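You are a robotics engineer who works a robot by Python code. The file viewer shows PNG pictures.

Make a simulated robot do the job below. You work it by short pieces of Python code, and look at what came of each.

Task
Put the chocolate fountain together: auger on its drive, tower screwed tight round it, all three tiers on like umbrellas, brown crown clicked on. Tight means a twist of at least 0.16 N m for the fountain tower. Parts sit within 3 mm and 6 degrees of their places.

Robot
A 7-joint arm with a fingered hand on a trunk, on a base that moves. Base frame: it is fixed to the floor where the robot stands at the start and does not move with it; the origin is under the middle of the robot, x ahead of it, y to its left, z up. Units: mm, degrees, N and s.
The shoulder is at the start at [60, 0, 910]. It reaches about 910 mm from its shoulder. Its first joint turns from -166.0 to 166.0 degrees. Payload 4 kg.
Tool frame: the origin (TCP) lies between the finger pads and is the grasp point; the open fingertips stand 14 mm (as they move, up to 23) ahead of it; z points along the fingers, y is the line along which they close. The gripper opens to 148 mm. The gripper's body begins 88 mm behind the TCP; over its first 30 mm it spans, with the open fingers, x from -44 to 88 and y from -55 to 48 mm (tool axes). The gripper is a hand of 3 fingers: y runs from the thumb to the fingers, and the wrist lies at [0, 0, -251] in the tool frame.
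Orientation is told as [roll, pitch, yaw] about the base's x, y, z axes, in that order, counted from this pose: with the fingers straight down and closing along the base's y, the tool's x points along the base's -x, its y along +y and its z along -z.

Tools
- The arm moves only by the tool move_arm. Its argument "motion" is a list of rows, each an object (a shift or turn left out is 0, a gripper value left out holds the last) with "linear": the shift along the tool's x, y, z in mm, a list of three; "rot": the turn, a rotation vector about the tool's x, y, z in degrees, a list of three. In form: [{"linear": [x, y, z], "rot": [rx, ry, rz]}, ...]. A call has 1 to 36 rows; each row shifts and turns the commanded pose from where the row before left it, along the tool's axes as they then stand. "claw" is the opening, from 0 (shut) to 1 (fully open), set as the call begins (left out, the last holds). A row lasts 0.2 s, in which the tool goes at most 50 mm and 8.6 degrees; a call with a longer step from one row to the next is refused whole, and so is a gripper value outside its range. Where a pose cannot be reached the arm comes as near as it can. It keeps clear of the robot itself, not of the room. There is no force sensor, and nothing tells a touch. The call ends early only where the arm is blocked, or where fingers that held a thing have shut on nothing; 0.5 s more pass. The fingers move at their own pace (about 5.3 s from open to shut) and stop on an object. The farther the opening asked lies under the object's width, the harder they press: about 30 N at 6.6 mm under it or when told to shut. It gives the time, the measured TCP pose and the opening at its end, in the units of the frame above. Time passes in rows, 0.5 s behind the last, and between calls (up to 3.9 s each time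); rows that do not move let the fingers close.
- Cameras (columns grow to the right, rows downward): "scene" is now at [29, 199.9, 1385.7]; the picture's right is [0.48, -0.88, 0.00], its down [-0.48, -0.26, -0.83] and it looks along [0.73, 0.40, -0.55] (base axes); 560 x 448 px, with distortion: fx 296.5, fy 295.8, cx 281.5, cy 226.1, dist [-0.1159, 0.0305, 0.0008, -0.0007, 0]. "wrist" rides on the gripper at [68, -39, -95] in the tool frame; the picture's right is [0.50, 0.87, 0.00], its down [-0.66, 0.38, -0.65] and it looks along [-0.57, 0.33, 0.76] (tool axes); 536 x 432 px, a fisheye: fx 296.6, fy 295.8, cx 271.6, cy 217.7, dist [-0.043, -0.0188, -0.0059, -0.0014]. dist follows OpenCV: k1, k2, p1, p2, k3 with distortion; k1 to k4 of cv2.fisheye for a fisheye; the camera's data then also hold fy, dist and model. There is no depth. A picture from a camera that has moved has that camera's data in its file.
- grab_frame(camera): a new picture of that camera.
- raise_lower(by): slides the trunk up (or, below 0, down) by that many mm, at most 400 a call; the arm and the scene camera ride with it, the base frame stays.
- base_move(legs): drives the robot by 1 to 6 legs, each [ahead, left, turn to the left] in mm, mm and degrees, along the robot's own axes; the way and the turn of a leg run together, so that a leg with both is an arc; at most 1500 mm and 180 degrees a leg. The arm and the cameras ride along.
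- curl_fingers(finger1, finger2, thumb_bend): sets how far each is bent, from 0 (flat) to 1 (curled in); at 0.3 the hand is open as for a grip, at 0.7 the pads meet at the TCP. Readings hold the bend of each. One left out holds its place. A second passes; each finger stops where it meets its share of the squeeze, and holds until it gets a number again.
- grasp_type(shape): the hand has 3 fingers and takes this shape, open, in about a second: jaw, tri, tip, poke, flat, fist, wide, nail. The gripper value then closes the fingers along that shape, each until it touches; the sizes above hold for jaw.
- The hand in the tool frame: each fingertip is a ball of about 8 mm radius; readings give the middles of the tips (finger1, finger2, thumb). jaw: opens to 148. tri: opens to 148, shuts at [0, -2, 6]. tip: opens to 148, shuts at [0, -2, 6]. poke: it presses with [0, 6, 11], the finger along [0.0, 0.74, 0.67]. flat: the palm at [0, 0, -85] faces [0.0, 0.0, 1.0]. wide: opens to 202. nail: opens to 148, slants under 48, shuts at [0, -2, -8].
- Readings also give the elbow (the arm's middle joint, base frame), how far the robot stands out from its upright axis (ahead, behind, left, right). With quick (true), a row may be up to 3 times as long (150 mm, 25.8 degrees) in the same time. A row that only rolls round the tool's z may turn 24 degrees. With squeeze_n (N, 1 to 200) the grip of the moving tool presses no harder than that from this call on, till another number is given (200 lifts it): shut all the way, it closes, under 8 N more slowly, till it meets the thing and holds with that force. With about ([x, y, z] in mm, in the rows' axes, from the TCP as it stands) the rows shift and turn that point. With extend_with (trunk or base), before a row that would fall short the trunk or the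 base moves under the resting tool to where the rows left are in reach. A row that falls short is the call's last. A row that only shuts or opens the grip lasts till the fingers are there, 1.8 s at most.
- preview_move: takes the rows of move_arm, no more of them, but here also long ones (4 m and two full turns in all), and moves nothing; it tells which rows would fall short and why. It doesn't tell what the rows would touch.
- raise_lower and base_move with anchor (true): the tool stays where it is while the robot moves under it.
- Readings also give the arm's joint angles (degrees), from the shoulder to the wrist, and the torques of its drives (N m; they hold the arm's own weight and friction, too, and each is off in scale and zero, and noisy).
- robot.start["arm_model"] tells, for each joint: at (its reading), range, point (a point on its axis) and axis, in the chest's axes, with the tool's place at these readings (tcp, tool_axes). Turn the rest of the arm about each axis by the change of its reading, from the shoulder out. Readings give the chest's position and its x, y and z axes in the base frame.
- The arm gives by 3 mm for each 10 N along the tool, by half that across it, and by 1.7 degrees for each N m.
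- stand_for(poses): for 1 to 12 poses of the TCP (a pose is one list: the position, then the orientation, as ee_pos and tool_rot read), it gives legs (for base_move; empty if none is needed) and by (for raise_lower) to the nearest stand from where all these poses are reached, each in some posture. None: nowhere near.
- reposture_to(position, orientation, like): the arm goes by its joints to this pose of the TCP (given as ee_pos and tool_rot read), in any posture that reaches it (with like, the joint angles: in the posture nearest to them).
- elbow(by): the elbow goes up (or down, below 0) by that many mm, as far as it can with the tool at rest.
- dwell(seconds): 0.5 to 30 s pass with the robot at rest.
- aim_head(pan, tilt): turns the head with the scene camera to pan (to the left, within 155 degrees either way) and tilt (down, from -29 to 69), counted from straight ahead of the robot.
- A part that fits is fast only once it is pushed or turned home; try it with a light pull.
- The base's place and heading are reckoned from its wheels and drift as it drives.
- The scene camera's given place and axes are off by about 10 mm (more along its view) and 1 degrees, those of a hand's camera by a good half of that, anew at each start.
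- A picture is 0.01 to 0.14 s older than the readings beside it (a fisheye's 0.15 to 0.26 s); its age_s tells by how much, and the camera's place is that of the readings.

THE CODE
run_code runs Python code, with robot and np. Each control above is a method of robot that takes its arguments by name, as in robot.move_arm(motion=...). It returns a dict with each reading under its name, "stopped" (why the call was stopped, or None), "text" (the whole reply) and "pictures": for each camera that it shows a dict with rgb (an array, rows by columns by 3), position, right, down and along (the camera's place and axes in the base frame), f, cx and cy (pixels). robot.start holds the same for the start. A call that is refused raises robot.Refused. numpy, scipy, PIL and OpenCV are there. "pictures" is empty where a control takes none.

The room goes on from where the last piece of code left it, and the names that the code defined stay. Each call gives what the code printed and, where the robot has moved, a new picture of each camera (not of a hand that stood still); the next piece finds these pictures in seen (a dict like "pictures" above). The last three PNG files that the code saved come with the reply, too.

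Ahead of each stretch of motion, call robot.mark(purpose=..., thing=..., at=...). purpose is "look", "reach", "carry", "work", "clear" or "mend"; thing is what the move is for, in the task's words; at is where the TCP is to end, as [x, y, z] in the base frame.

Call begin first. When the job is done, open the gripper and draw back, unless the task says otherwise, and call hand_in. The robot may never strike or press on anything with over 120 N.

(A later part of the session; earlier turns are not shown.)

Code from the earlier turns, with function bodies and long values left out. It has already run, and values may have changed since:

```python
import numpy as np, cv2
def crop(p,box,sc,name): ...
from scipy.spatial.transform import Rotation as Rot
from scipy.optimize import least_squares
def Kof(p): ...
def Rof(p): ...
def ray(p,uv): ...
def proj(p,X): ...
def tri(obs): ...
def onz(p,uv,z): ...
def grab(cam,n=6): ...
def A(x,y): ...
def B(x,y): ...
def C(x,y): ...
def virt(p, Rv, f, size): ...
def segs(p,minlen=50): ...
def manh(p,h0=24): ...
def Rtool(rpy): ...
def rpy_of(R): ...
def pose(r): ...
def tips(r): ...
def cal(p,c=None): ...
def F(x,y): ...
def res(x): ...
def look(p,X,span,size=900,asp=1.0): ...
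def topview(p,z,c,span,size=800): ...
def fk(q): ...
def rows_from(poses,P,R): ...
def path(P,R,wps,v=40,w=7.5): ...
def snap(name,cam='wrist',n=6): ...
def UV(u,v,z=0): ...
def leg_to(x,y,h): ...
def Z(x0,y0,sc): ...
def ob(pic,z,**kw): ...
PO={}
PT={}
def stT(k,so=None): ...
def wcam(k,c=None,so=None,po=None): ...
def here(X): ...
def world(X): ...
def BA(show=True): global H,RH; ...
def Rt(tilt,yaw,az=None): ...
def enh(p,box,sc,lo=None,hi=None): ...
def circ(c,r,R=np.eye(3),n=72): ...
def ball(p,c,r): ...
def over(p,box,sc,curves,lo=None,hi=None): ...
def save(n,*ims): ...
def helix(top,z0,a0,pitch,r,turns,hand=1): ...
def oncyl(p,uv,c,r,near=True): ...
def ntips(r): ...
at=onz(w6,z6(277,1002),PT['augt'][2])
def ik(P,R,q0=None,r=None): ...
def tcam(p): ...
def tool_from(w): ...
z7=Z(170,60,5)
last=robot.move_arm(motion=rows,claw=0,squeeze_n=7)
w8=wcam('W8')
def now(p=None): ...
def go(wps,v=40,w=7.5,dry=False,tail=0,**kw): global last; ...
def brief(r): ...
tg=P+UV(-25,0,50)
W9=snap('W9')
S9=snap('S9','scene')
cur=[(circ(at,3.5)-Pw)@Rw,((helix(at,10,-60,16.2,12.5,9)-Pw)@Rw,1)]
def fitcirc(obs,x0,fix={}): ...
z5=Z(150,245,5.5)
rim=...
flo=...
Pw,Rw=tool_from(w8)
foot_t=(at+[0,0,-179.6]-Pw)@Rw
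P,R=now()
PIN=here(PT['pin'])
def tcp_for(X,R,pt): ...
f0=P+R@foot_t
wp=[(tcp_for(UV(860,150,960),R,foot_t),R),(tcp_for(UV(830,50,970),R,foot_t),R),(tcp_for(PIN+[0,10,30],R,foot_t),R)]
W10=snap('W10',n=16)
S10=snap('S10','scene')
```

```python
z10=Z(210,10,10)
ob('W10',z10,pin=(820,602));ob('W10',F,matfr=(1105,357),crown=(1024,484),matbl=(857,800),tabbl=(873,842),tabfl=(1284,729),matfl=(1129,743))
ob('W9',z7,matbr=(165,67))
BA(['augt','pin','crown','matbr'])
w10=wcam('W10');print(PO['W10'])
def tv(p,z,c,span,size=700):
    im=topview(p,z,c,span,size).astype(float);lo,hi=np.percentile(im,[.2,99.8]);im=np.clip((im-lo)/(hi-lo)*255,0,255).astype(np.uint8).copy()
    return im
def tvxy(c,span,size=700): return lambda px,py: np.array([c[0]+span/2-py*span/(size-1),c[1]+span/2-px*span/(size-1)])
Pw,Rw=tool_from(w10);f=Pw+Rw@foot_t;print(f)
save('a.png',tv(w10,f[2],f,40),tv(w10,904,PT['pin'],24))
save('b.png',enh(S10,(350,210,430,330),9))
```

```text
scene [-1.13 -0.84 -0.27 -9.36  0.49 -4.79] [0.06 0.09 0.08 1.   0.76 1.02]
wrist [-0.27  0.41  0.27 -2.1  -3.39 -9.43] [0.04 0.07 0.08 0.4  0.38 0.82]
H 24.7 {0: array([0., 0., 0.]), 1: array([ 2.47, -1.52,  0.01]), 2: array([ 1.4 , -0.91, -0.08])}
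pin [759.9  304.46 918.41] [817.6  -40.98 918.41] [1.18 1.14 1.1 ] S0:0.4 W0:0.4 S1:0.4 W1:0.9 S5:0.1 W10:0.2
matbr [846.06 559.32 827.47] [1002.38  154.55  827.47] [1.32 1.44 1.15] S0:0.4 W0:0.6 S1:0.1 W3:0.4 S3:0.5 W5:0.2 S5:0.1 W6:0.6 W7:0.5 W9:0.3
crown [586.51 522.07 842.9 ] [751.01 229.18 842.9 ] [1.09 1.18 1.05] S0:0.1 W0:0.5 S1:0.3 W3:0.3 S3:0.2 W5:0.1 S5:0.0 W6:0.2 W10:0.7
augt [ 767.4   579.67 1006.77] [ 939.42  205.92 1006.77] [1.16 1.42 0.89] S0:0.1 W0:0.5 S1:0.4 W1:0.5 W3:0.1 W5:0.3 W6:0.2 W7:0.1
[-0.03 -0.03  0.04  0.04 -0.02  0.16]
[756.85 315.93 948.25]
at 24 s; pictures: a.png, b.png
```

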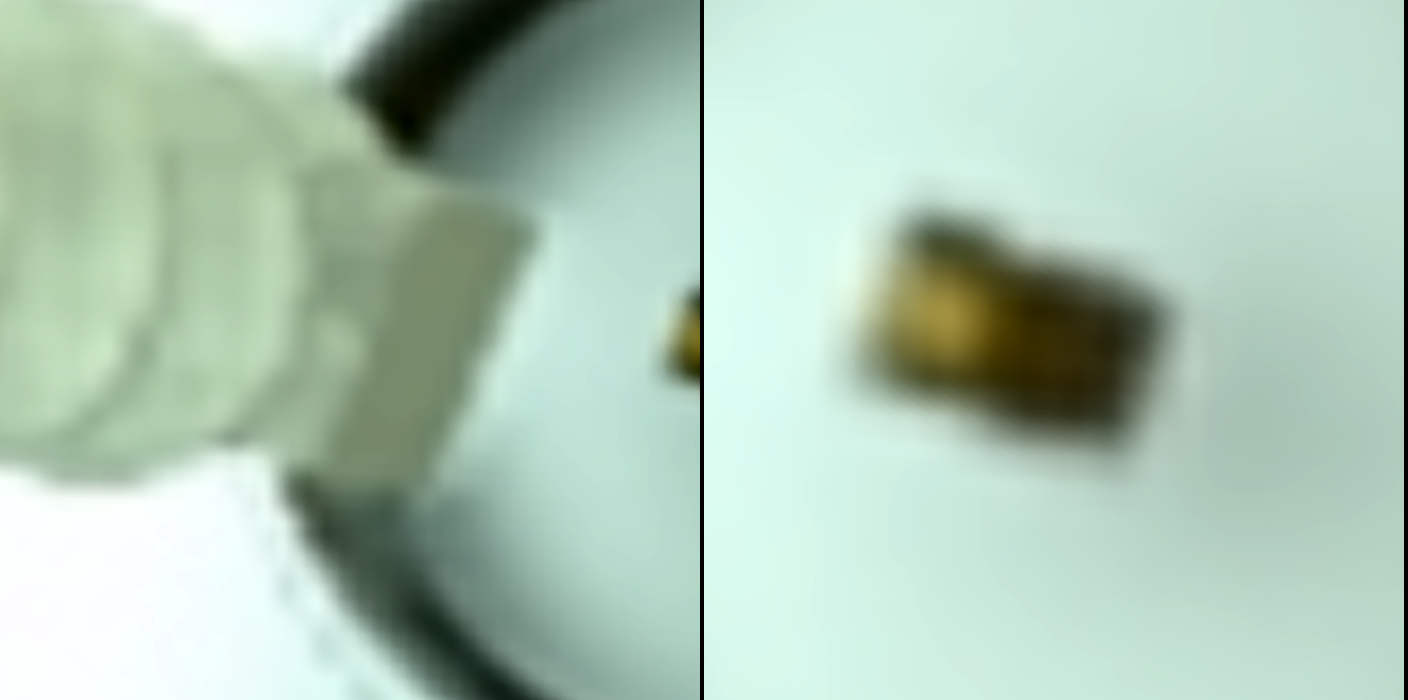

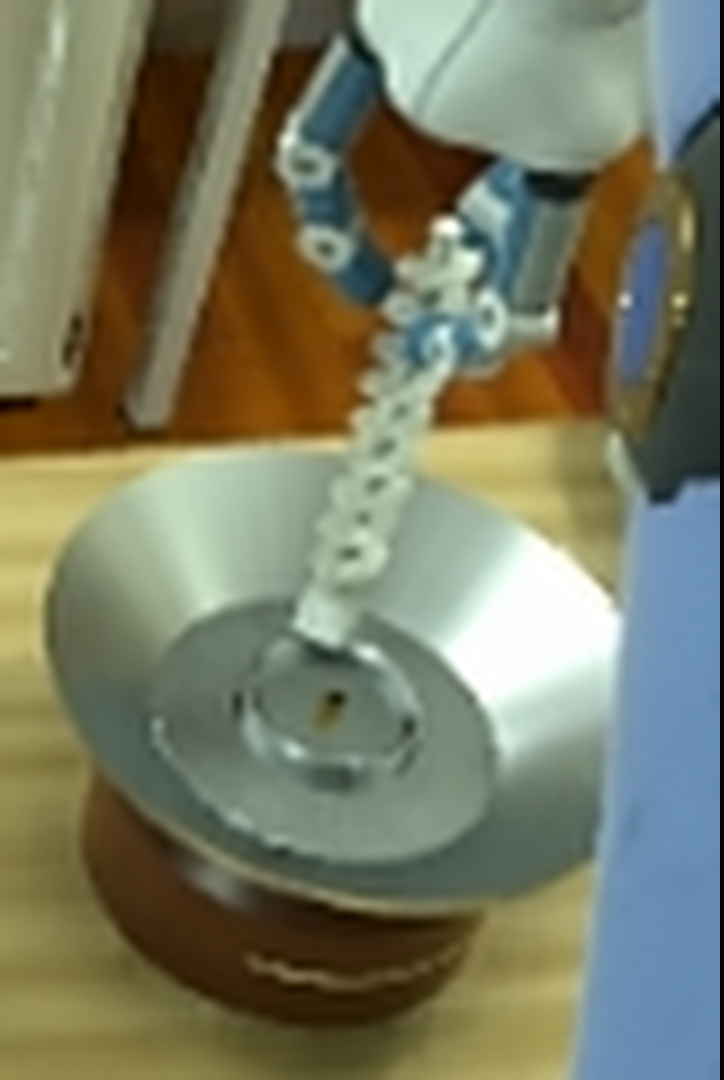

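```python
from scipy.ndimage import gaussian_filter,map_coordinates
from scipy.spatial import ConvexHull
def boxpts(c,a,yaw,z0,z1,b=None):
    b=b or a;Rz=Rot.from_euler('z',yaw,degrees=True).as_matrix()
    return np.array([Rz@[sx*a/2,sy*b/2,0]+[c[0],c[1],z] for z in(z0,z1) for sx,sy in((1,1),(-1,1),(-1,-1),(1,-1))])
def pinfit(p,x0):
    u=proj(p,[x0[0],x0[1],910]).round().astype(int);X,Y=np.meshgrid(np.arange(-9,10)+u[0],np.arange(-9,10)+u[1])
    I=p['rgb'][Y,X,2].astype(float);ss=5;xs=(np.arange(19*ss)+.5)/ss-.5-9;XX,YY=np.meshgrid(xs+u[0],xs+u[1])
    def f(x):
        h=ConvexHull(proj(p,boxpts(x[:2],x[2],x[3],903,x[4]))).equations
        d=np.max(h[:,0,None,None]*XX+h[:,1,None,None]*YY+h[:,2,None,None],0);m=np.clip(.5-d*ss/1.5,0,1)
        m1=gaussian_filter(m,abs(x[5])*ss)[2::ss,2::ss];m2=gaussian_filter(m,1.5*ss)[2::ss,2::ss]
        Am=np.c_[m1.ravel(),m2.ravel(),np.ones(361),(X-u[0]).ravel(),(Y-u[1]).ravel(),(m1*(Y-u[1])).ravel()];return Am@np.linalg.lstsq(Am,I.ravel(),rcond=None)[0]-I.ravel()
    o=least_squares(f,x0,x_scale=[.2,.2,.2,3,1,.1]);return o.x,np.sqrt(np.mean(o.fun**2))
for y0 in(-35,-18,0): print(pinfit(w10,[759.9,304.4,5.5,y0,918,.6]))
def edgepts(p,c,r,angs,w=2.5,sign=0,R=np.eye(3),mode='edge'):
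    g=p['rgb'].astype(float);out=[];rs=np.arange(-w,w+.01,.1)
    for a in np.radians(angs):
        X=np.array(c)+np.outer(r+rs,R@[np.cos(a),np.sin(a),0]);uv=proj(p,X)
        if uv.min()<2 or uv[:,0].max()>g.shape[1]-3 or uv[:,1].max()>g.shape[0]-3: continue
        v=np.array([map_coordinates(g[:,:,k],uv.T[::-1],order=1) for k in range(3)]);v=gaussian_filter(v,(0,4),mode='nearest')
        if mode=='edge':
            d=np.gradient(v,axis=1);sc=np.linalg.norm(d,axis=0) if sign==0 else sign*d.sum(0)
        else: sc=sign*v.sum(0)
        i=sc.argmax()
        if 2<i<len(rs)-3: out.append(uv[i])
    return out
c0=PT['pin'].copy()
ang=[a for a in range(0,360,6) if not 60<a<125]
e_fl=edgepts(w10,[c0[0],c0[1],903],61,ang,3);e_rim=edgepts(w10,[c0[0],c0[1],937],106,ang,4)
e_col=edgepts(w10,[c0[0],c0[1],914],30.5,[a for a in ang if not 50<a<135],2.5,1,mode='ridge')
for z in (900,903,906): print('floor',fitcirc([(w10,e_fl)],[760,304,z,61],{2:z}))
for z in (934,937,940): print('rim',fitcirc([(w10,e_rim)],[760,304,z,106],{2:z}))
for z in (911,914,917): print('collar',fitcirc([(w10,e_col)],[760,304,z,30],{2:z}))
s10=wcam('S10');zs=Z(350,210,9)
print('rim2',fitcirc([(w10,e_rim),(s10,edgepts(s10,[c0[0],c0[1],937],106,range(10,230,6),6)),(wcam('W0'),edgepts(wcam('W0'),[c0[0],c0[1],937],106,range(30,200,6),6)),(wcam('S0'),edgepts(wcam('S0'),[c0[0],c0[1],937],106,range(0,360,8),6))],[760,304,937,106]))
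t2=tvxy(f,40);a,b=t2(538,222),t2(425,495);n=np.array([-(a-b)[1],(a-b)[0]]);fc=np.r_[(a+b)/2+n/2,f[2]];fyaw=np.degrees(np.arctan2(*(a-b)[::-1]));print(fc,fyaw,np.linalg.norm(a-b))
top=onz(w10,F(658,643),fc[2]+179.4);print(top,top-fc)
save('a.png',over(s10,(350,210,430,330),9,[circ(top,3.5),boxpts(fc,16.9,fyaw,fc[2],fc[2]),(circ([c0[0],c0[1],937],106),1),(circ([c0[0],c0[1],903],61),1),(circ([c0[0],c0[1],914],30.5),1)]),over(wcam('S0'),(335,190,430,270),9,[(circ([c0[0],c0[1],937],106),1),(circ([c0[0],c0[1],903],61),1),(circ([c0[0],c0[1],914],30.5),1),boxpts(c0,5.5,-18,903,918)]))
```

```text
(array([759.88, 304.24,   5.59, -19.85, 915.05,   0.57]), np.float64(6.712508118712303))
(array([759.88, 304.25,   5.6 , -19.79, 915.05,   0.57]), np.float64(6.712635815477553))
(array([759.88, 304.25,   5.6 , -19.79, 915.05,   0.57]), np.float64(6.712635815130983))
floor (array([760.33, 305.28, 900.  ,  61.41]), 0.27)
floor (array([760.09, 304.45, 903.  ,  60.79]), 0.27)
floor (array([759.85, 303.61, 906.  ,  60.18]), 0.27)
rim (array([760.33, 305.48, 934.  , 106.75]), 0.2)
rim (array([760.06, 304.54, 937.  , 105.54]), 0.2)
rim (array([759.79, 303.59, 940.  , 104.33]), 0.2)
collar (array([760.47, 306.17, 911.  ,  31.54]), 0.57)
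collar (array([760.22, 305.3 , 914.  ,  31.21]), 0.57)
collar (array([759.97, 304.42, 917.  ,  30.88]), 0.57)
rim2 (array([760.15, 304.56, 935.97, 106.09]), 0.54)
[759.57 316.19 948.25] -22.485613171964648 16.907716712290785
[ 757.77  316.89 1127.65] [ -1.8   0.7 179.4]
at 24 s; pictures: a.png
```

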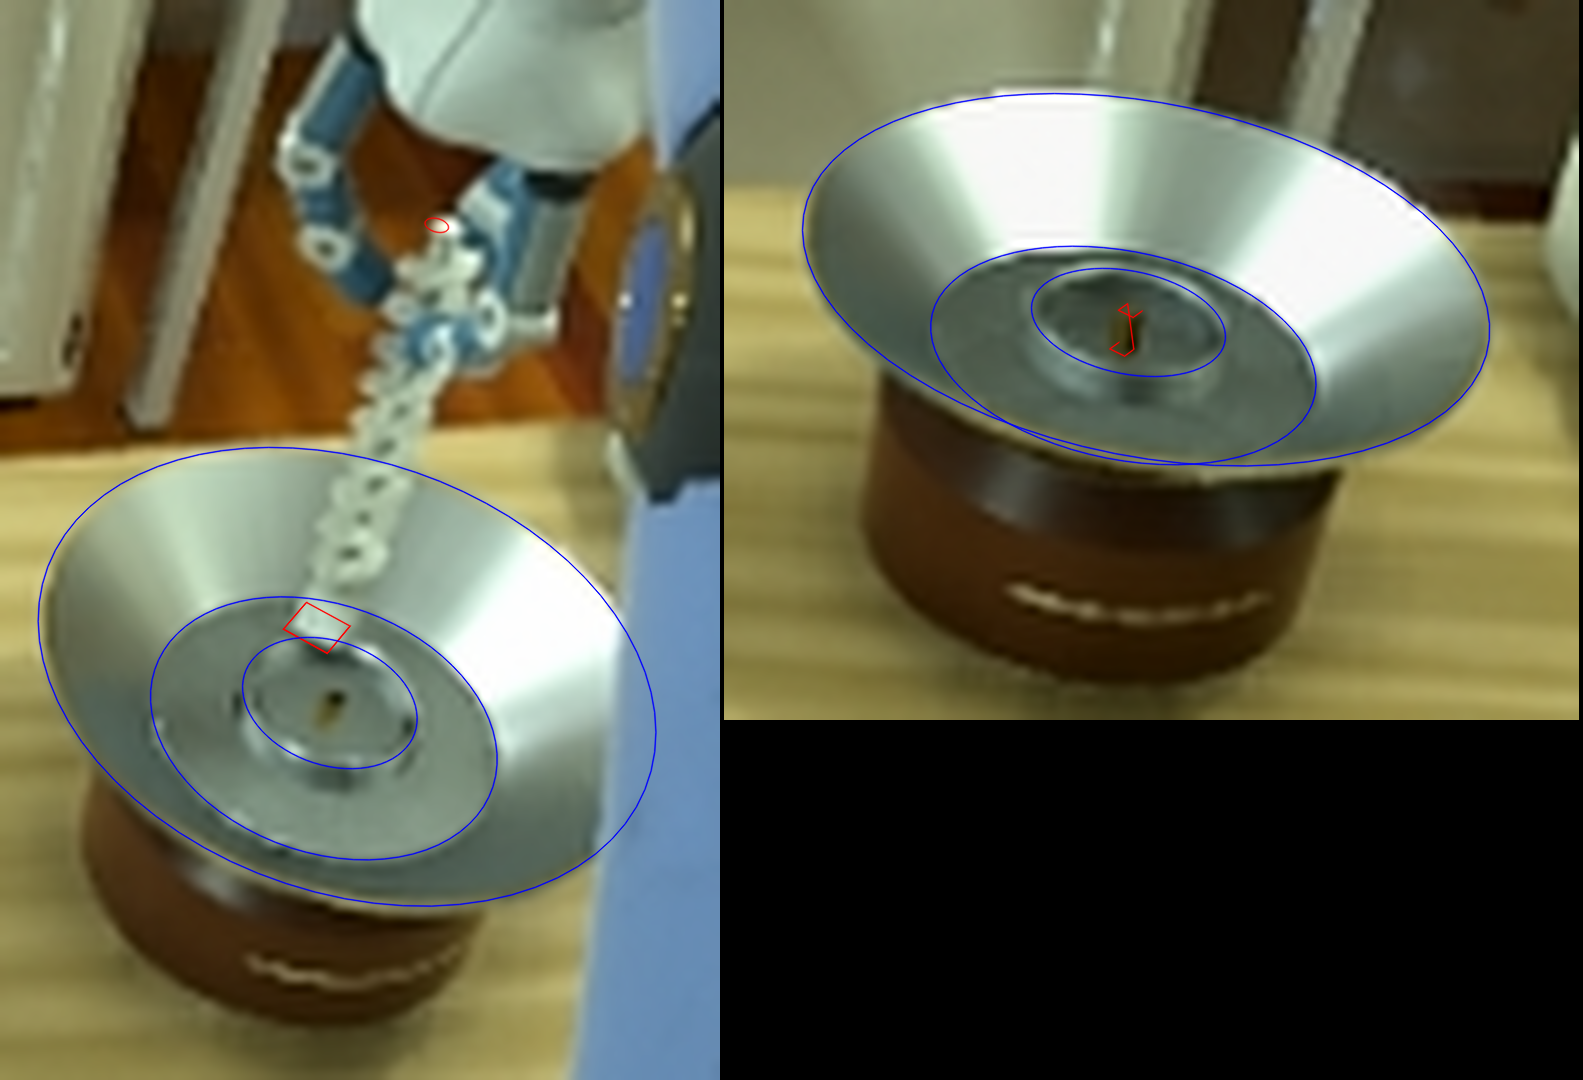

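```python
foot_t=(fc-Pw)@Rw;top_t=(top-Pw)@Rw;sq_t=(boxpts(fc,16.9,fyaw,fc[2],fc[2])-Pw)@Rw
def upright(R,ax_t):
    a=R@ax_t/np.linalg.norm(ax_t);v=np.cross(a,[0,0,1.]);return Rot.from_rotvec(v/np.linalg.norm(v)*np.arcsin(np.linalg.norm(v))).as_matrix()@R
def Rz(a): return Rot.from_euler('z',a,degrees=True).as_matrix()
FC=np.array([760.2,304.8,902.])
R2=Rz(2.5)@upright(Rw,top_t-foot_t);P2=tcp_for(FC+[0,0,21],R2,foot_t)
def rel(P2,R2,Pw,Rw):
    P,R=now();return P+R@Rw.T@(P2-Pw),R@Rw.T@R2
tg=rel(P2,R2,Pw,Rw)
robot.mark(purpose='carry',thing='auger',at=list(tg[0]))
go([tg],v=10)
def fcen(w,c0=FC,skip=(60,125)):
    ang=[a for a in range(0,360,5) if not skip[0]<a<skip[1]]
    for i in range(2):
        a=fitcirc([(w,edgepts(w,[c0[0],c0[1],902],61,ang,3))],[c0[0],c0[1],902,61],{2:902});c0=a[0]
    b=fitcirc([(w,edgepts(w,[c0[0],c0[1],936],106,ang,4))],[c0[0],c0[1],936,106],{2:936});return a,b
W11=snap('W11',n=12);S11=snap('S11','scene');w11=wcam('W11');Pw,Rw=tool_from(w11)
print(fcen(w10));print(fcen(w11));print('foot',Pw+Rw@foot_t,'top',Pw+Rw@top_t)
save('a.png',over(tcam(W11),(245,45,335,130),10,[sq_t]),enh(S11,(350,210,430,330),7))
```

```text
{'stopped': None, 'time': 25.1, 'ee_pos': [758.5, 306.4, 1080.4], 'tool_rot': [-4.3, -7.9, 57.7], 'gripper_width': 19.4, 'bend': [0.64, 0.67, 0.64], 'fingertips': [[16.7, 9.4, 6.4], [-11.8, 5.9, 6.1], [-1.2, -19.0, 5.3]], 'joint angles': [22.6, 42.2, -0.2, 62.7, 4.5, 67.2, -147.0], 'joint torques': [0.11, -19.25, -0.35, -5.77, 0.05, -0.22, 0.0], 'robot x, y, heading': [95.8, 243.9, 24.4]}
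now [ 758.1   305.75 1082.63] [-4.26 -7.76 57.55] err [ 0.61  1.54 -1.23]
((array([760.16, 304.72, 902.  ,  60.97]), 0.3), (array([760.13, 304.86, 936.  , 105.99]), 0.21))
((array([759.31, 305.49, 902.  ,  60.61]), 0.4), (array([759.24, 305.65, 936.  , 105.2 ]), 0.83))
foot [762.11 305.45 921.85] top [ 760.63  306.25 1101.26]
at 25 s; pictures: scene, wrist, a.png
```

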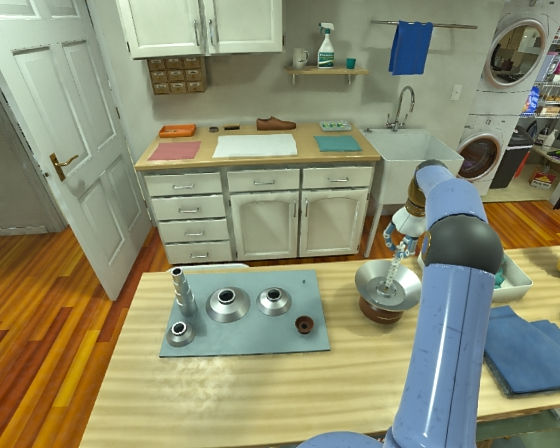

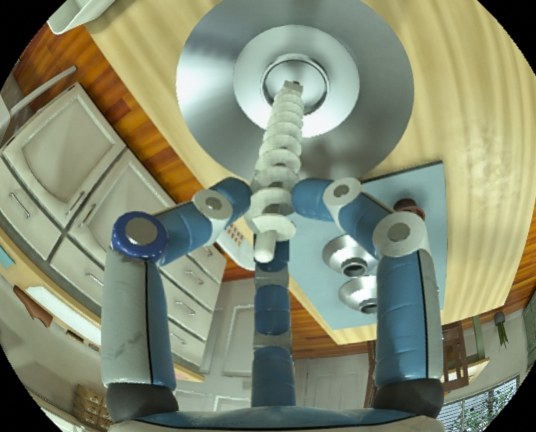

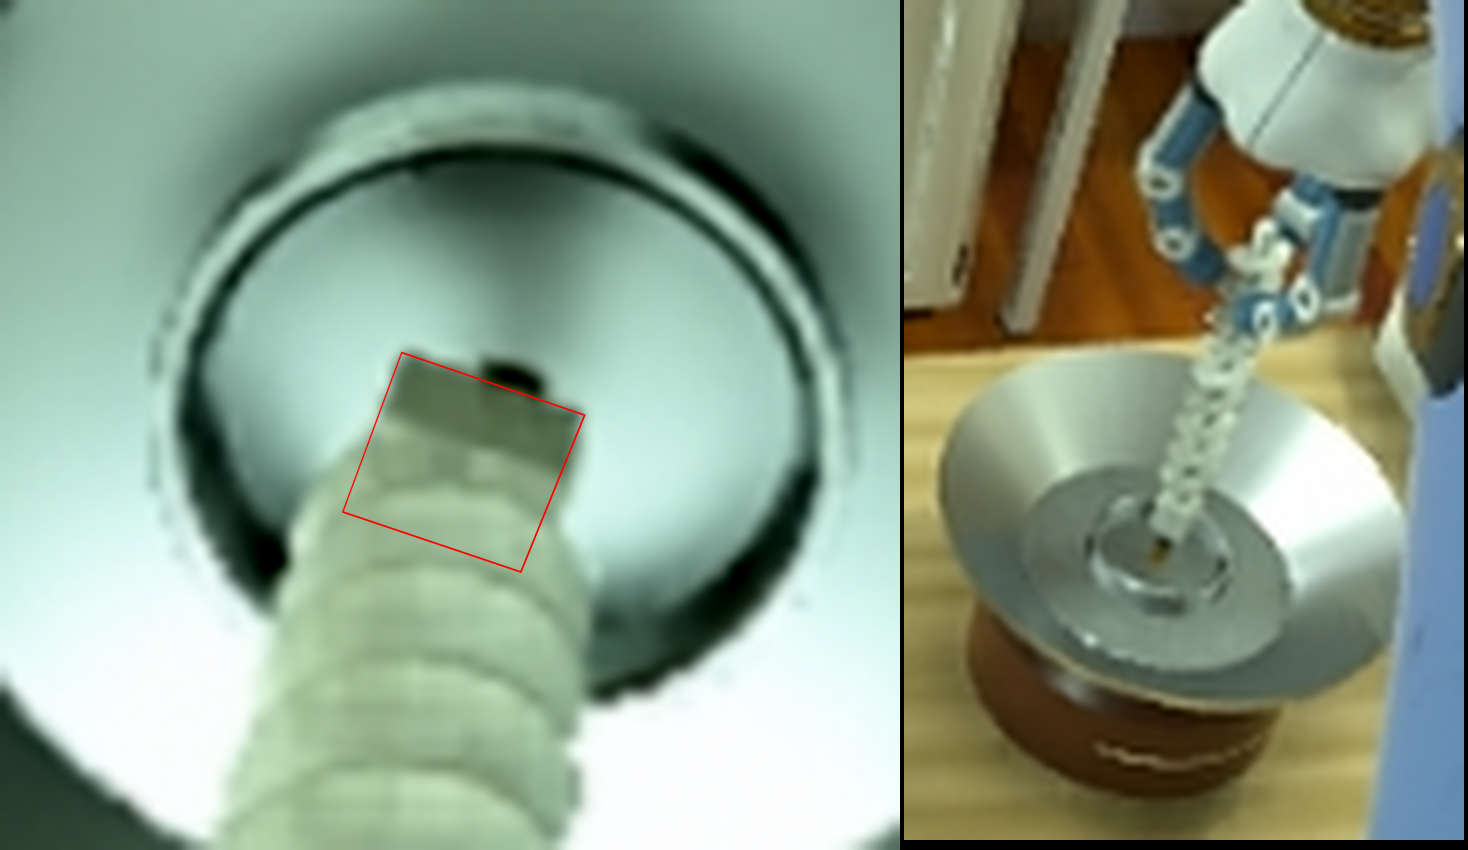

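```python
def step(ds,**kw):
    global last
    P,R=now();rows=[dict(linear=[float(a) for a in R.T@np.array(d,float)]) for d in ds]
    last=robot.move_arm(motion=rows,**kw);brief(last)
    for l in last['text'].split('\n'):
        if l.split(':')[0] not in last and not l.startswith('joints allow'): print('>>',l)
def fcen2(w,c0=FC,skip=(60,125),ang=None):
    ang=ang or [a for a in range(0,360,4) if not skip[0]<a<skip[1]]
    for i in range(2):
        a=fitcirc([(w,edgepts(w,c0[:3],61,ang,3 if i==0 else 1.8))],[c0[0],c0[1],c0[2],61],{3:61});c0=a[0]
    return a
def augchk(name):
    W=snap(name,n=10);S=snap('S'+name[1:],'scene');w=wcam(name);Pw,Rw=tool_from(w)
    c=fcen2(w);print(c,'foot rel',Pw+Rw@foot_t-c[0][:3],'top rel',Pw+Rw@top_t-c[0][:3])
    save('a.png',over(tcam(W),(245,45,335,130),8,[sq_t]),over(tcam(W),(220,170,330,280),6,[circ(top_t,3.5)]),enh(S,(350,210,430,330),6))
robot.mark(purpose='carry',thing='auger',at=list(now()[0]+[-2.7,.5,-21]))
step([[-2.7,.5,-3]]);augchk('W12')
```

```text
{'stopped': None, 'time': 25.7, 'ee_pos': [755.5, 306.4, 1078.6], 'tool_rot': [-4.4, -7.9, 57.7], 'gripper_width': 19.4, 'bend': [0.64, 0.67, 0.64], 'fingertips': [[16.7, 9.4, 6.4], [-11.8, 5.9, 6.1], [-1.2, -19.0, 5.3]], 'joint angles': [22.6, 41.7, -0.2, 64.0, 4.5, 66.4, -147.1], 'joint torques': [-0.11, -18.81, -0.12, -6.16, 0.02, -0.14, 0.02], 'robot x, y, heading': [95.8, 243.9, 24.4]}
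(array([757.81, 305.18, 901.31,  61.  ]), 0.39) foot rel [ 1.91 -0.69 18.81] top rel [  0.24   0.03 198.21]
at 26 s; pictures: scene, wrist, a.png
```

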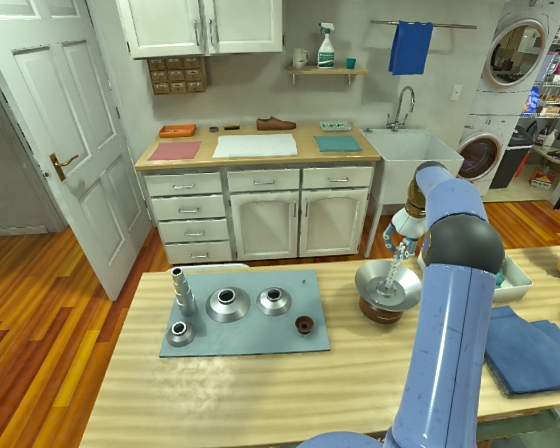

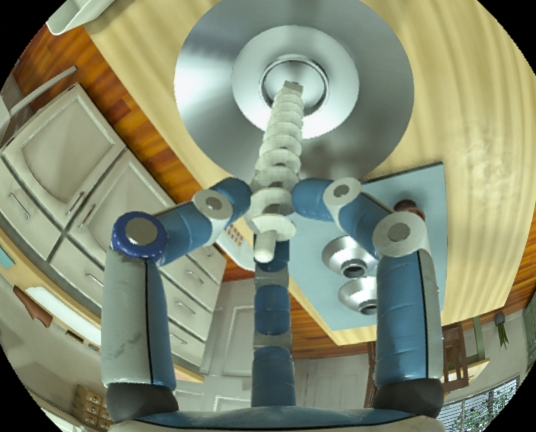

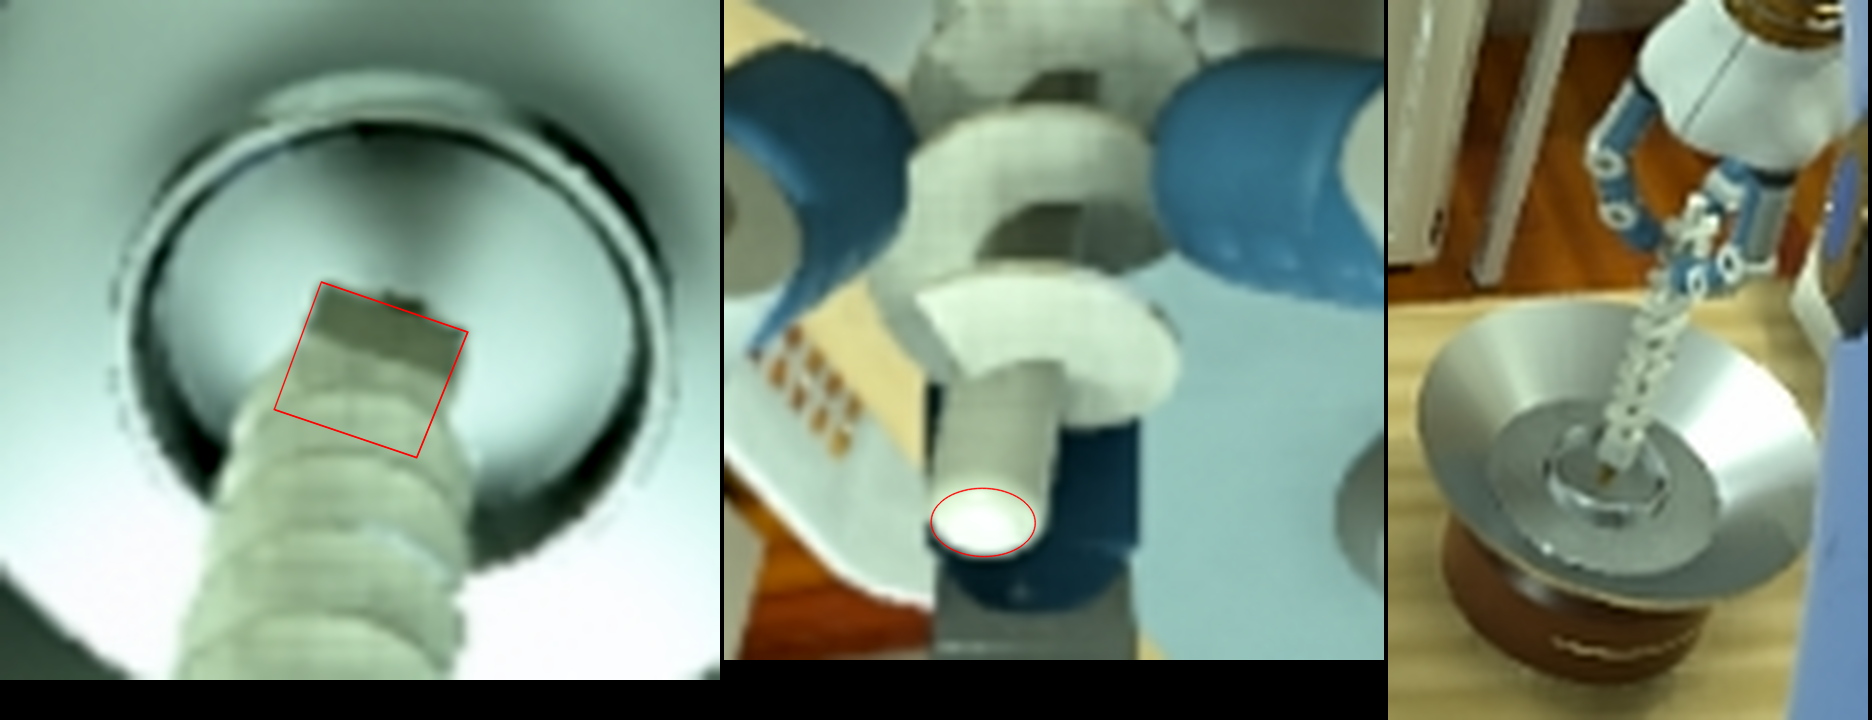

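```python
step([[-1.8,.6,-1],[0,0,-1.5]]);augchk('W13')
```

```text
{'stopped': None, 'time': 26.4, 'ee_pos': [754.6, 307.3, 1077.2], 'tool_rot': [-4.4, -7.9, 57.7], 'gripper_width': 19.4, 'bend': [0.64, 0.67, 0.64], 'fingertips': [[16.7, 9.4, 6.4], [-11.8, 5.9, 6.1], [-1.2, -19.0, 5.3]], 'joint angles': [22.6, 41.6, -0.1, 64.7, 4.5, 65.8, -147.1], 'joint torques': [0.13, -18.29, -0.13, -6.46, 0.07, -0.19, -0.02], 'robot x, y, heading': [95.8, 243.9, 24.4]}
(array([758.69, 304.69, 900.79,  61.  ]), 0.29) foot rel [-1.1   0.23 16.58] top rel [ -2.61   0.57 195.98]
at 26 s; pictures: scene, wrist, a.png
```

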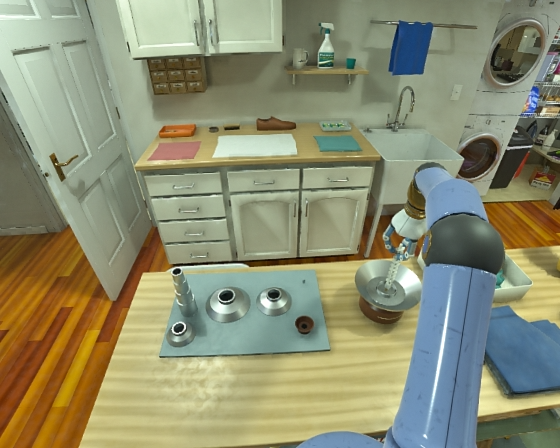

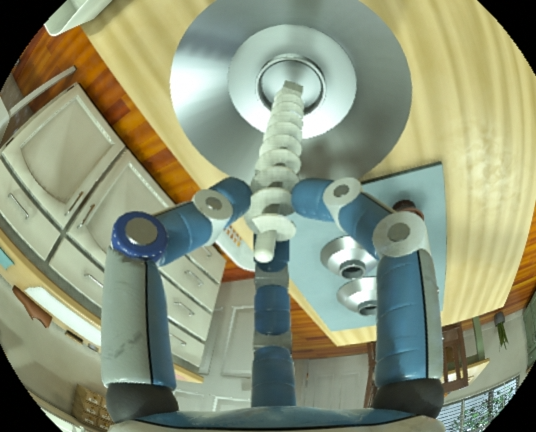

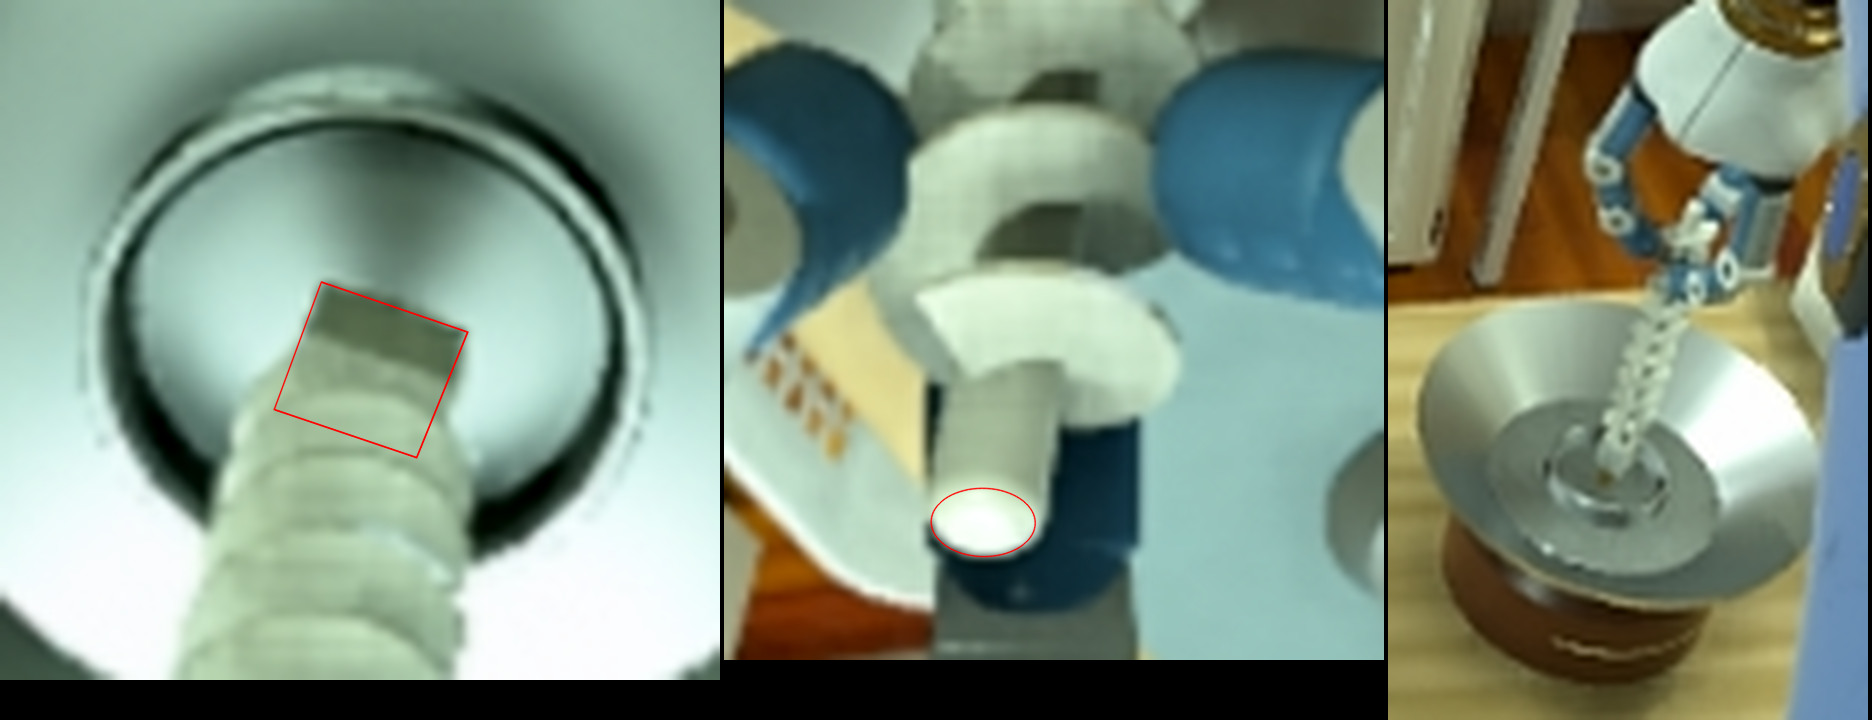

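```python
step([[.8,0,-1],[0,0,-2],[0,0,-2],[0,0,-2]]);augchk('W14')
```

```text
{'stopped': None, 'time': 27.5, 'ee_pos': [756.6, 306.2, 1069.0], 'tool_rot': [-4.4, -7.9, 57.7], 'gripper_width': 19.4, 'bend': [0.64, 0.67, 0.64], 'fingertips': [[16.7, 9.4, 6.4], [-11.8, 5.9, 6.1], [-1.2, -19.0, 5.3]], 'joint angles': [22.6, 42.2, -0.1, 64.9, 4.4, 65.1, -147.1], 'joint torques': [-0.28, -18.38, -0.24, -6.02, 0.07, -0.2, 0.03], 'robot x, y, heading': [95.8, 243.9, 24.4]}
(array([760.42, 305.05, 900.76,  61.  ]), 0.29) foot rel [ 0.68 -0.5   9.89] top rel [ -1.08   0.16 189.3 ]
at 28 s; pictures: scene, wrist, a.png
```

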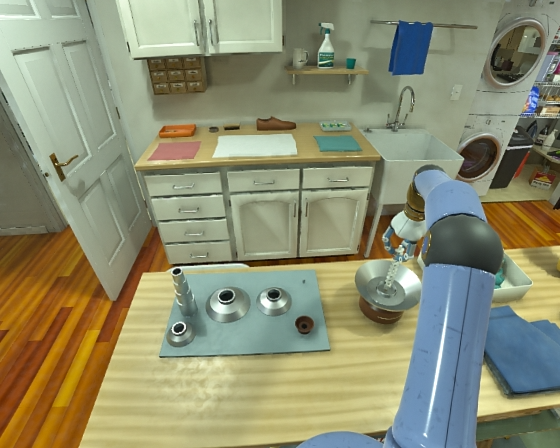

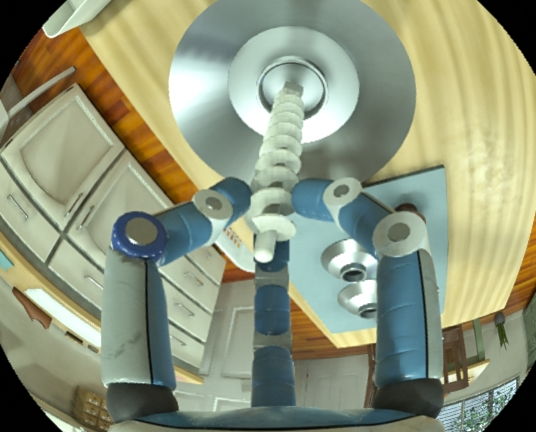

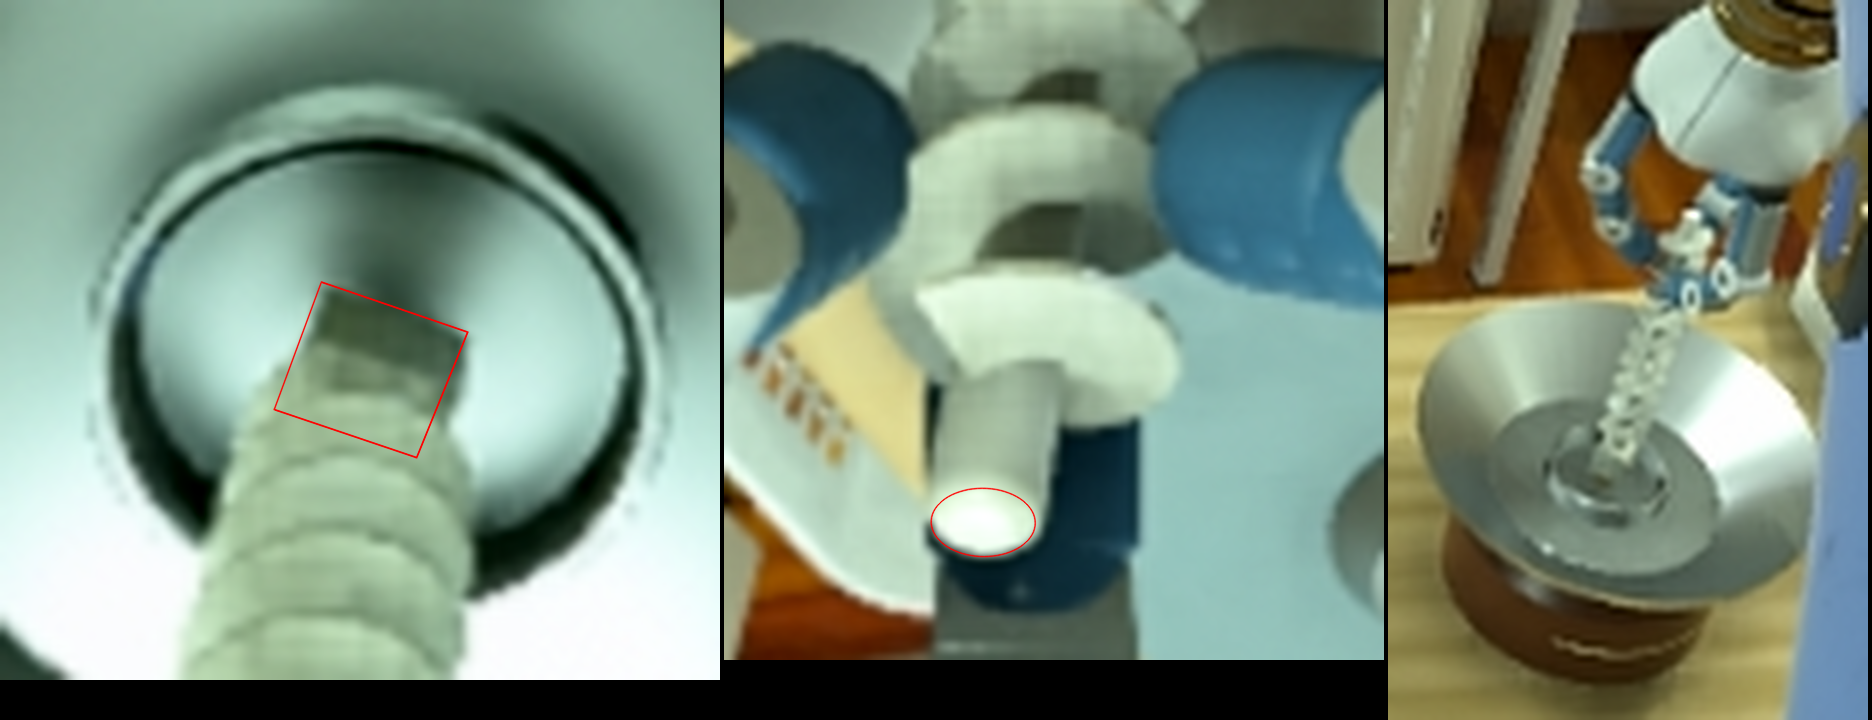

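```python
robot.mark(purpose='work',thing='auger on its drive',at=list(now()[0]+[0,0,-11]))
step([[.5,0,-2.5],[0,0,-2.5],[0,0,-2],[0,0,-2],[0,0,-2]]);augchk('W15')
```

```text
{'stopped': None, 'time': 28.9, 'ee_pos': [755.6, 305.1, 1058.8], 'tool_rot': [-4.3, -7.9, 57.7], 'gripper_width': 19.4, 'bend': [0.64, 0.67, 0.64], 'fingertips': [[16.7, 9.4, 6.4], [-11.8, 5.9, 6.1], [-1.2, -19.0, 5.3]], 'joint angles': [22.7, 42.7, 0.1, 66.1, 4.4, 63.4, -147.2], 'joint torques': [-0.17, -18.49, -0.4, -6.23, 0.01, -0.19, 0.02], 'robot x, y, heading': [95.8, 243.9, 24.4]}
(array([759.27, 306.15, 900.7 ,  61.  ]), 0.36) foot rel [ 0.64 -1.05 -1.77] top rel [ -0.88   0.02 177.63]
at 29 s; pictures: scene, wrist, a.png
```

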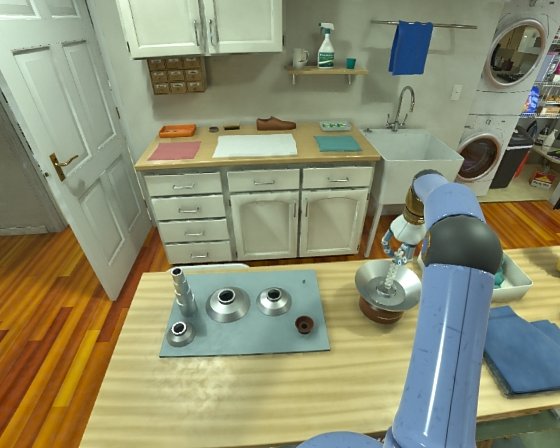

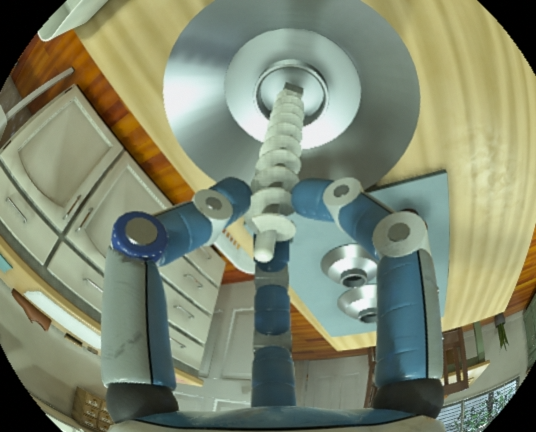

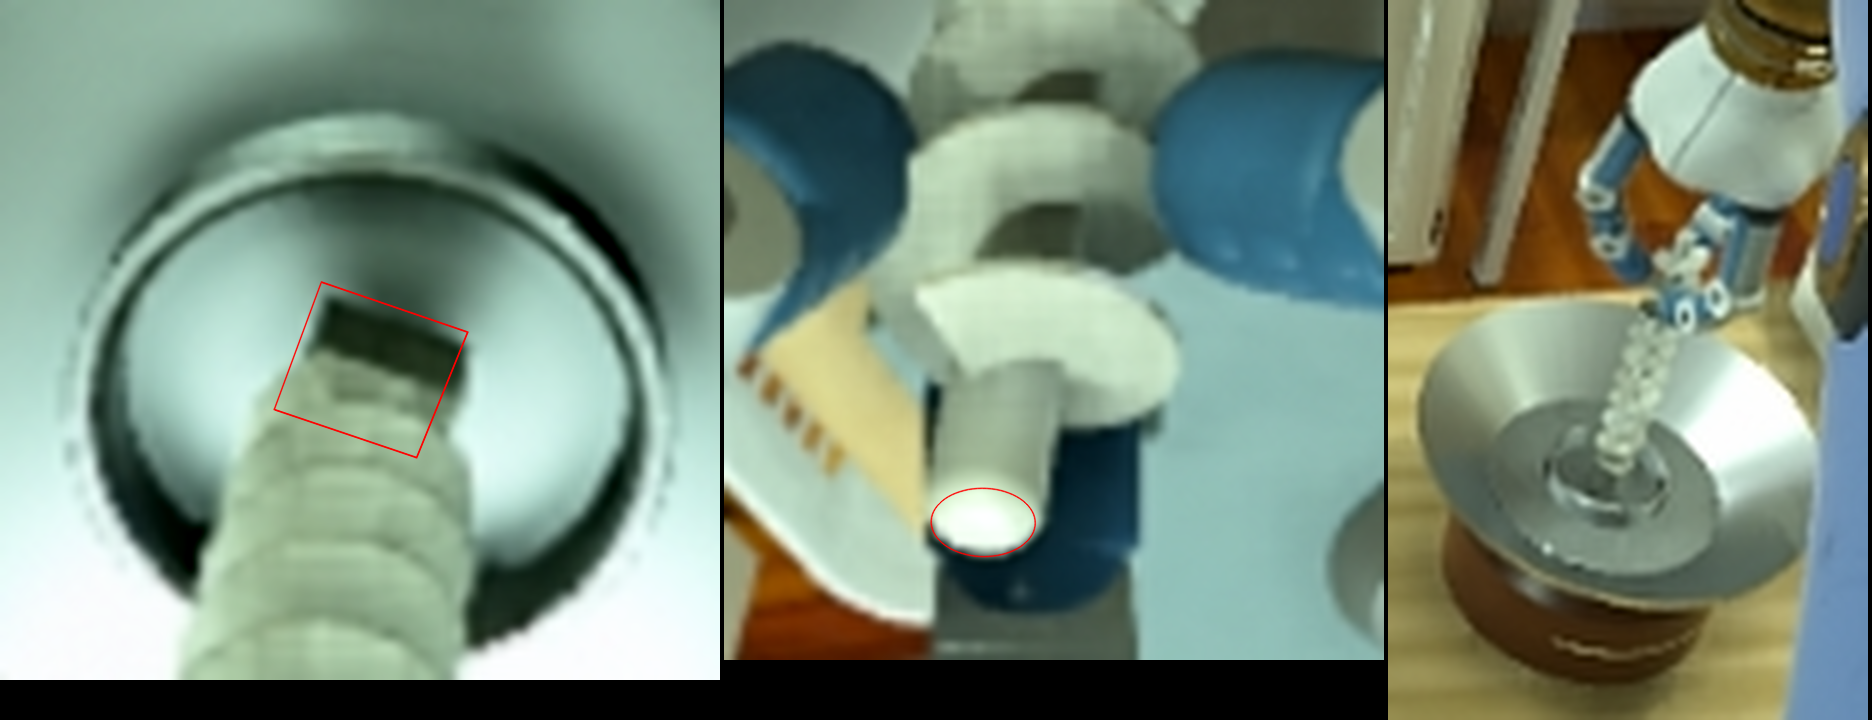

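```python
step([[0,0,-1.5],[0,0,-1.5]]);augchk('W16')
```

```text
{'stopped': None, 'time': 29.8, 'ee_pos': [755.1, 306.2, 1057.4], 'tool_rot': [-4.4, -7.8, 57.7], 'gripper_width': 19.5, 'bend': [0.65, 0.67, 0.64], 'fingertips': [[16.7, 9.4, 6.4], [-11.8, 5.9, 6.1], [-1.2, -19.0, 5.3]], 'joint angles': [22.7, 42.5, 0.1, 66.5, 4.4, 63.0, -147.3], 'joint torques': [0.14, -16.16, -0.27, -4.97, -0.06, 0.15, 0.0], 'robot x, y, heading': [95.8, 243.9, 24.4]}
(array([758.42, 305.26, 902.15,  61.  ]), 0.33) foot rel [ 0.75 -0.26 -3.32] top rel [ -1.07   0.67 176.08]
at 30 s; pictures: scene, wrist, a.png
```

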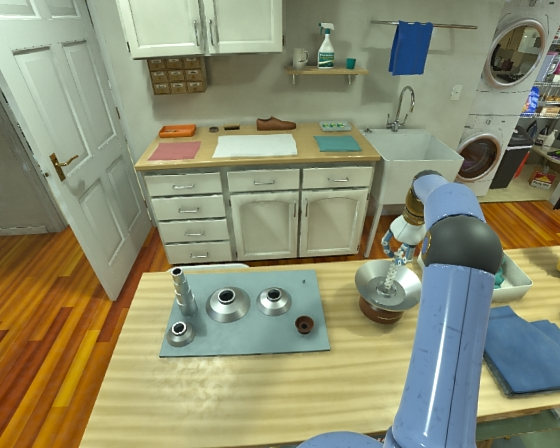

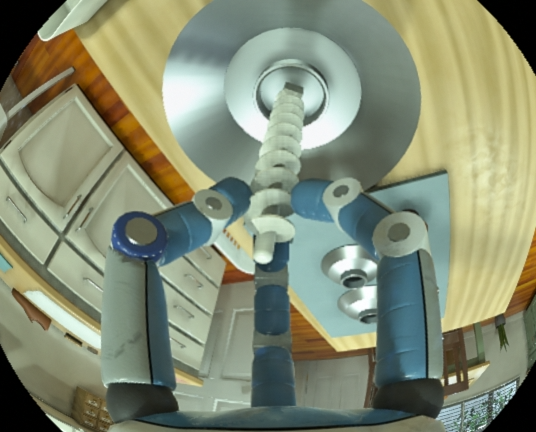

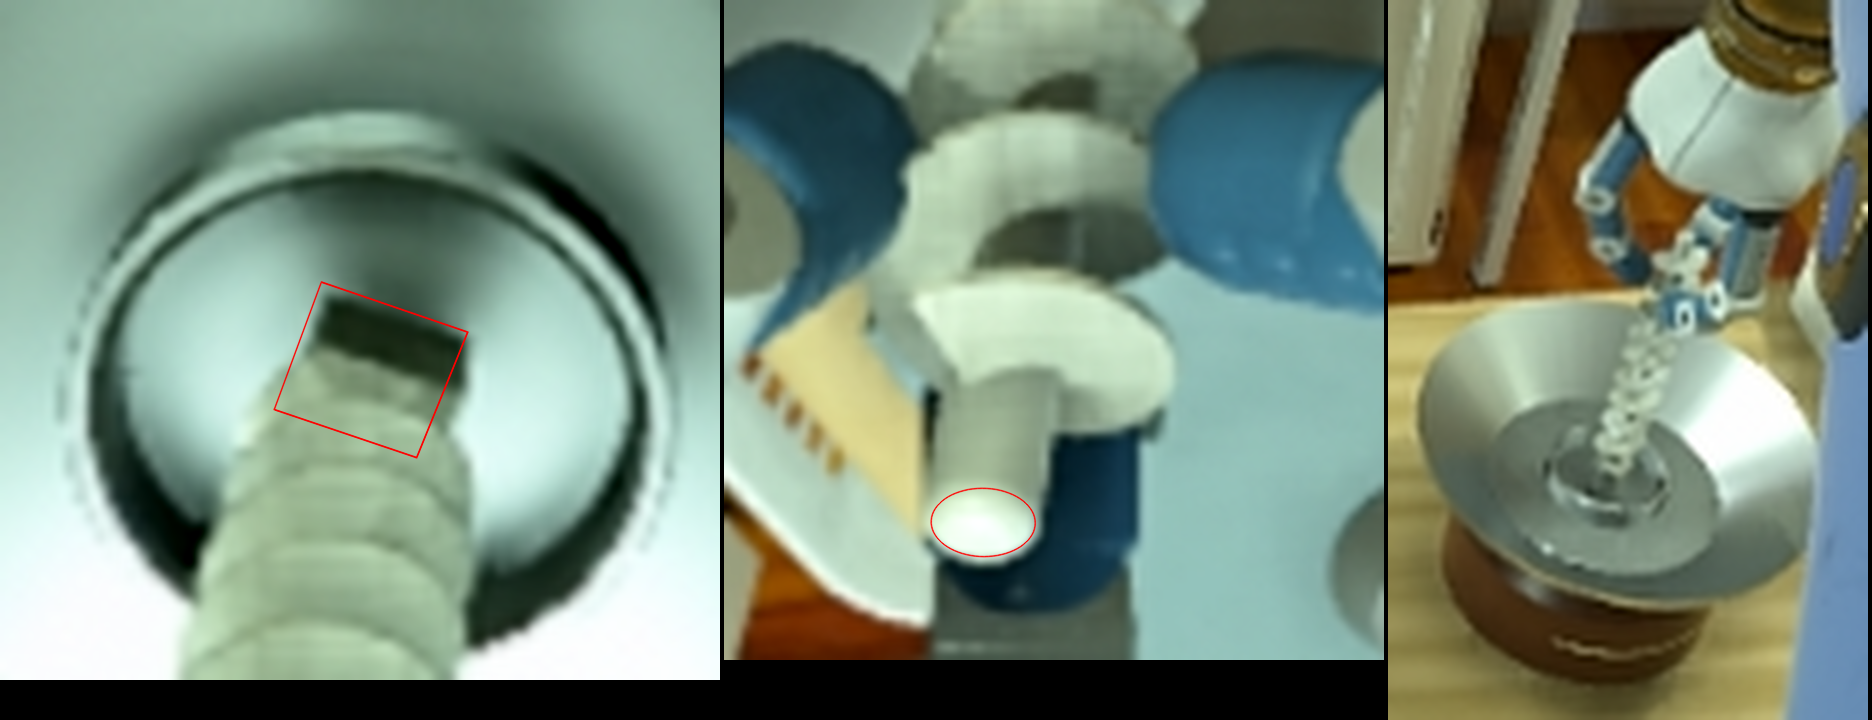

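```python
P,R=now()
robot.mark(purpose='clear',thing='auger',at=list(P+[0,0,60]))
step([[0,0,1],[0,0,0],[0,0,0],[0,0,0],[0,0,4],[0,0,12],[0,0,22],[0,0,21]],claw=0.42)
W17=snap('W17');S17=snap('S17','scene');w17=wcam('W17');c=fcen2(w17);print(c)
c=c[0][:3]
cur=[circ(c+[0,0,177.5],3.5),(boxpts(c,16.9,-20,c[2]-2,c[2]-2),1)]
save('a.png',over(w17,(220,20,360,200),5,cur),over(wcam('S17'),(350,210,430,330),7,cur))
```

```text
{'stopped': None, 'time': 31.9, 'ee_pos': [757.0, 304.0, 1116.0], 'tool_rot': [-4.2, -7.7, 57.7], 'gripper_width': 62.7, 'bend': [0.53, 0.53, 0.53], 'fingertips': [[34.2, 20.0, 5.5], [-34.0, 18.5, 5.9], [-0.1, -39.2, 6.2]], 'joint angles': [23.0, 41.0, 0.4, 58.8, 3.9, 72.3, -146.5], 'joint torques': [0.0, -17.53, -0.18, -6.54, 0.07, -0.09, -0.03], 'robot x, y, heading': [95.8, 243.9, 24.4]}
(array([759.36, 304.95, 901.06,  61.  ]), 0.34)
at 32 s; pictures: scene, wrist, a.png
```

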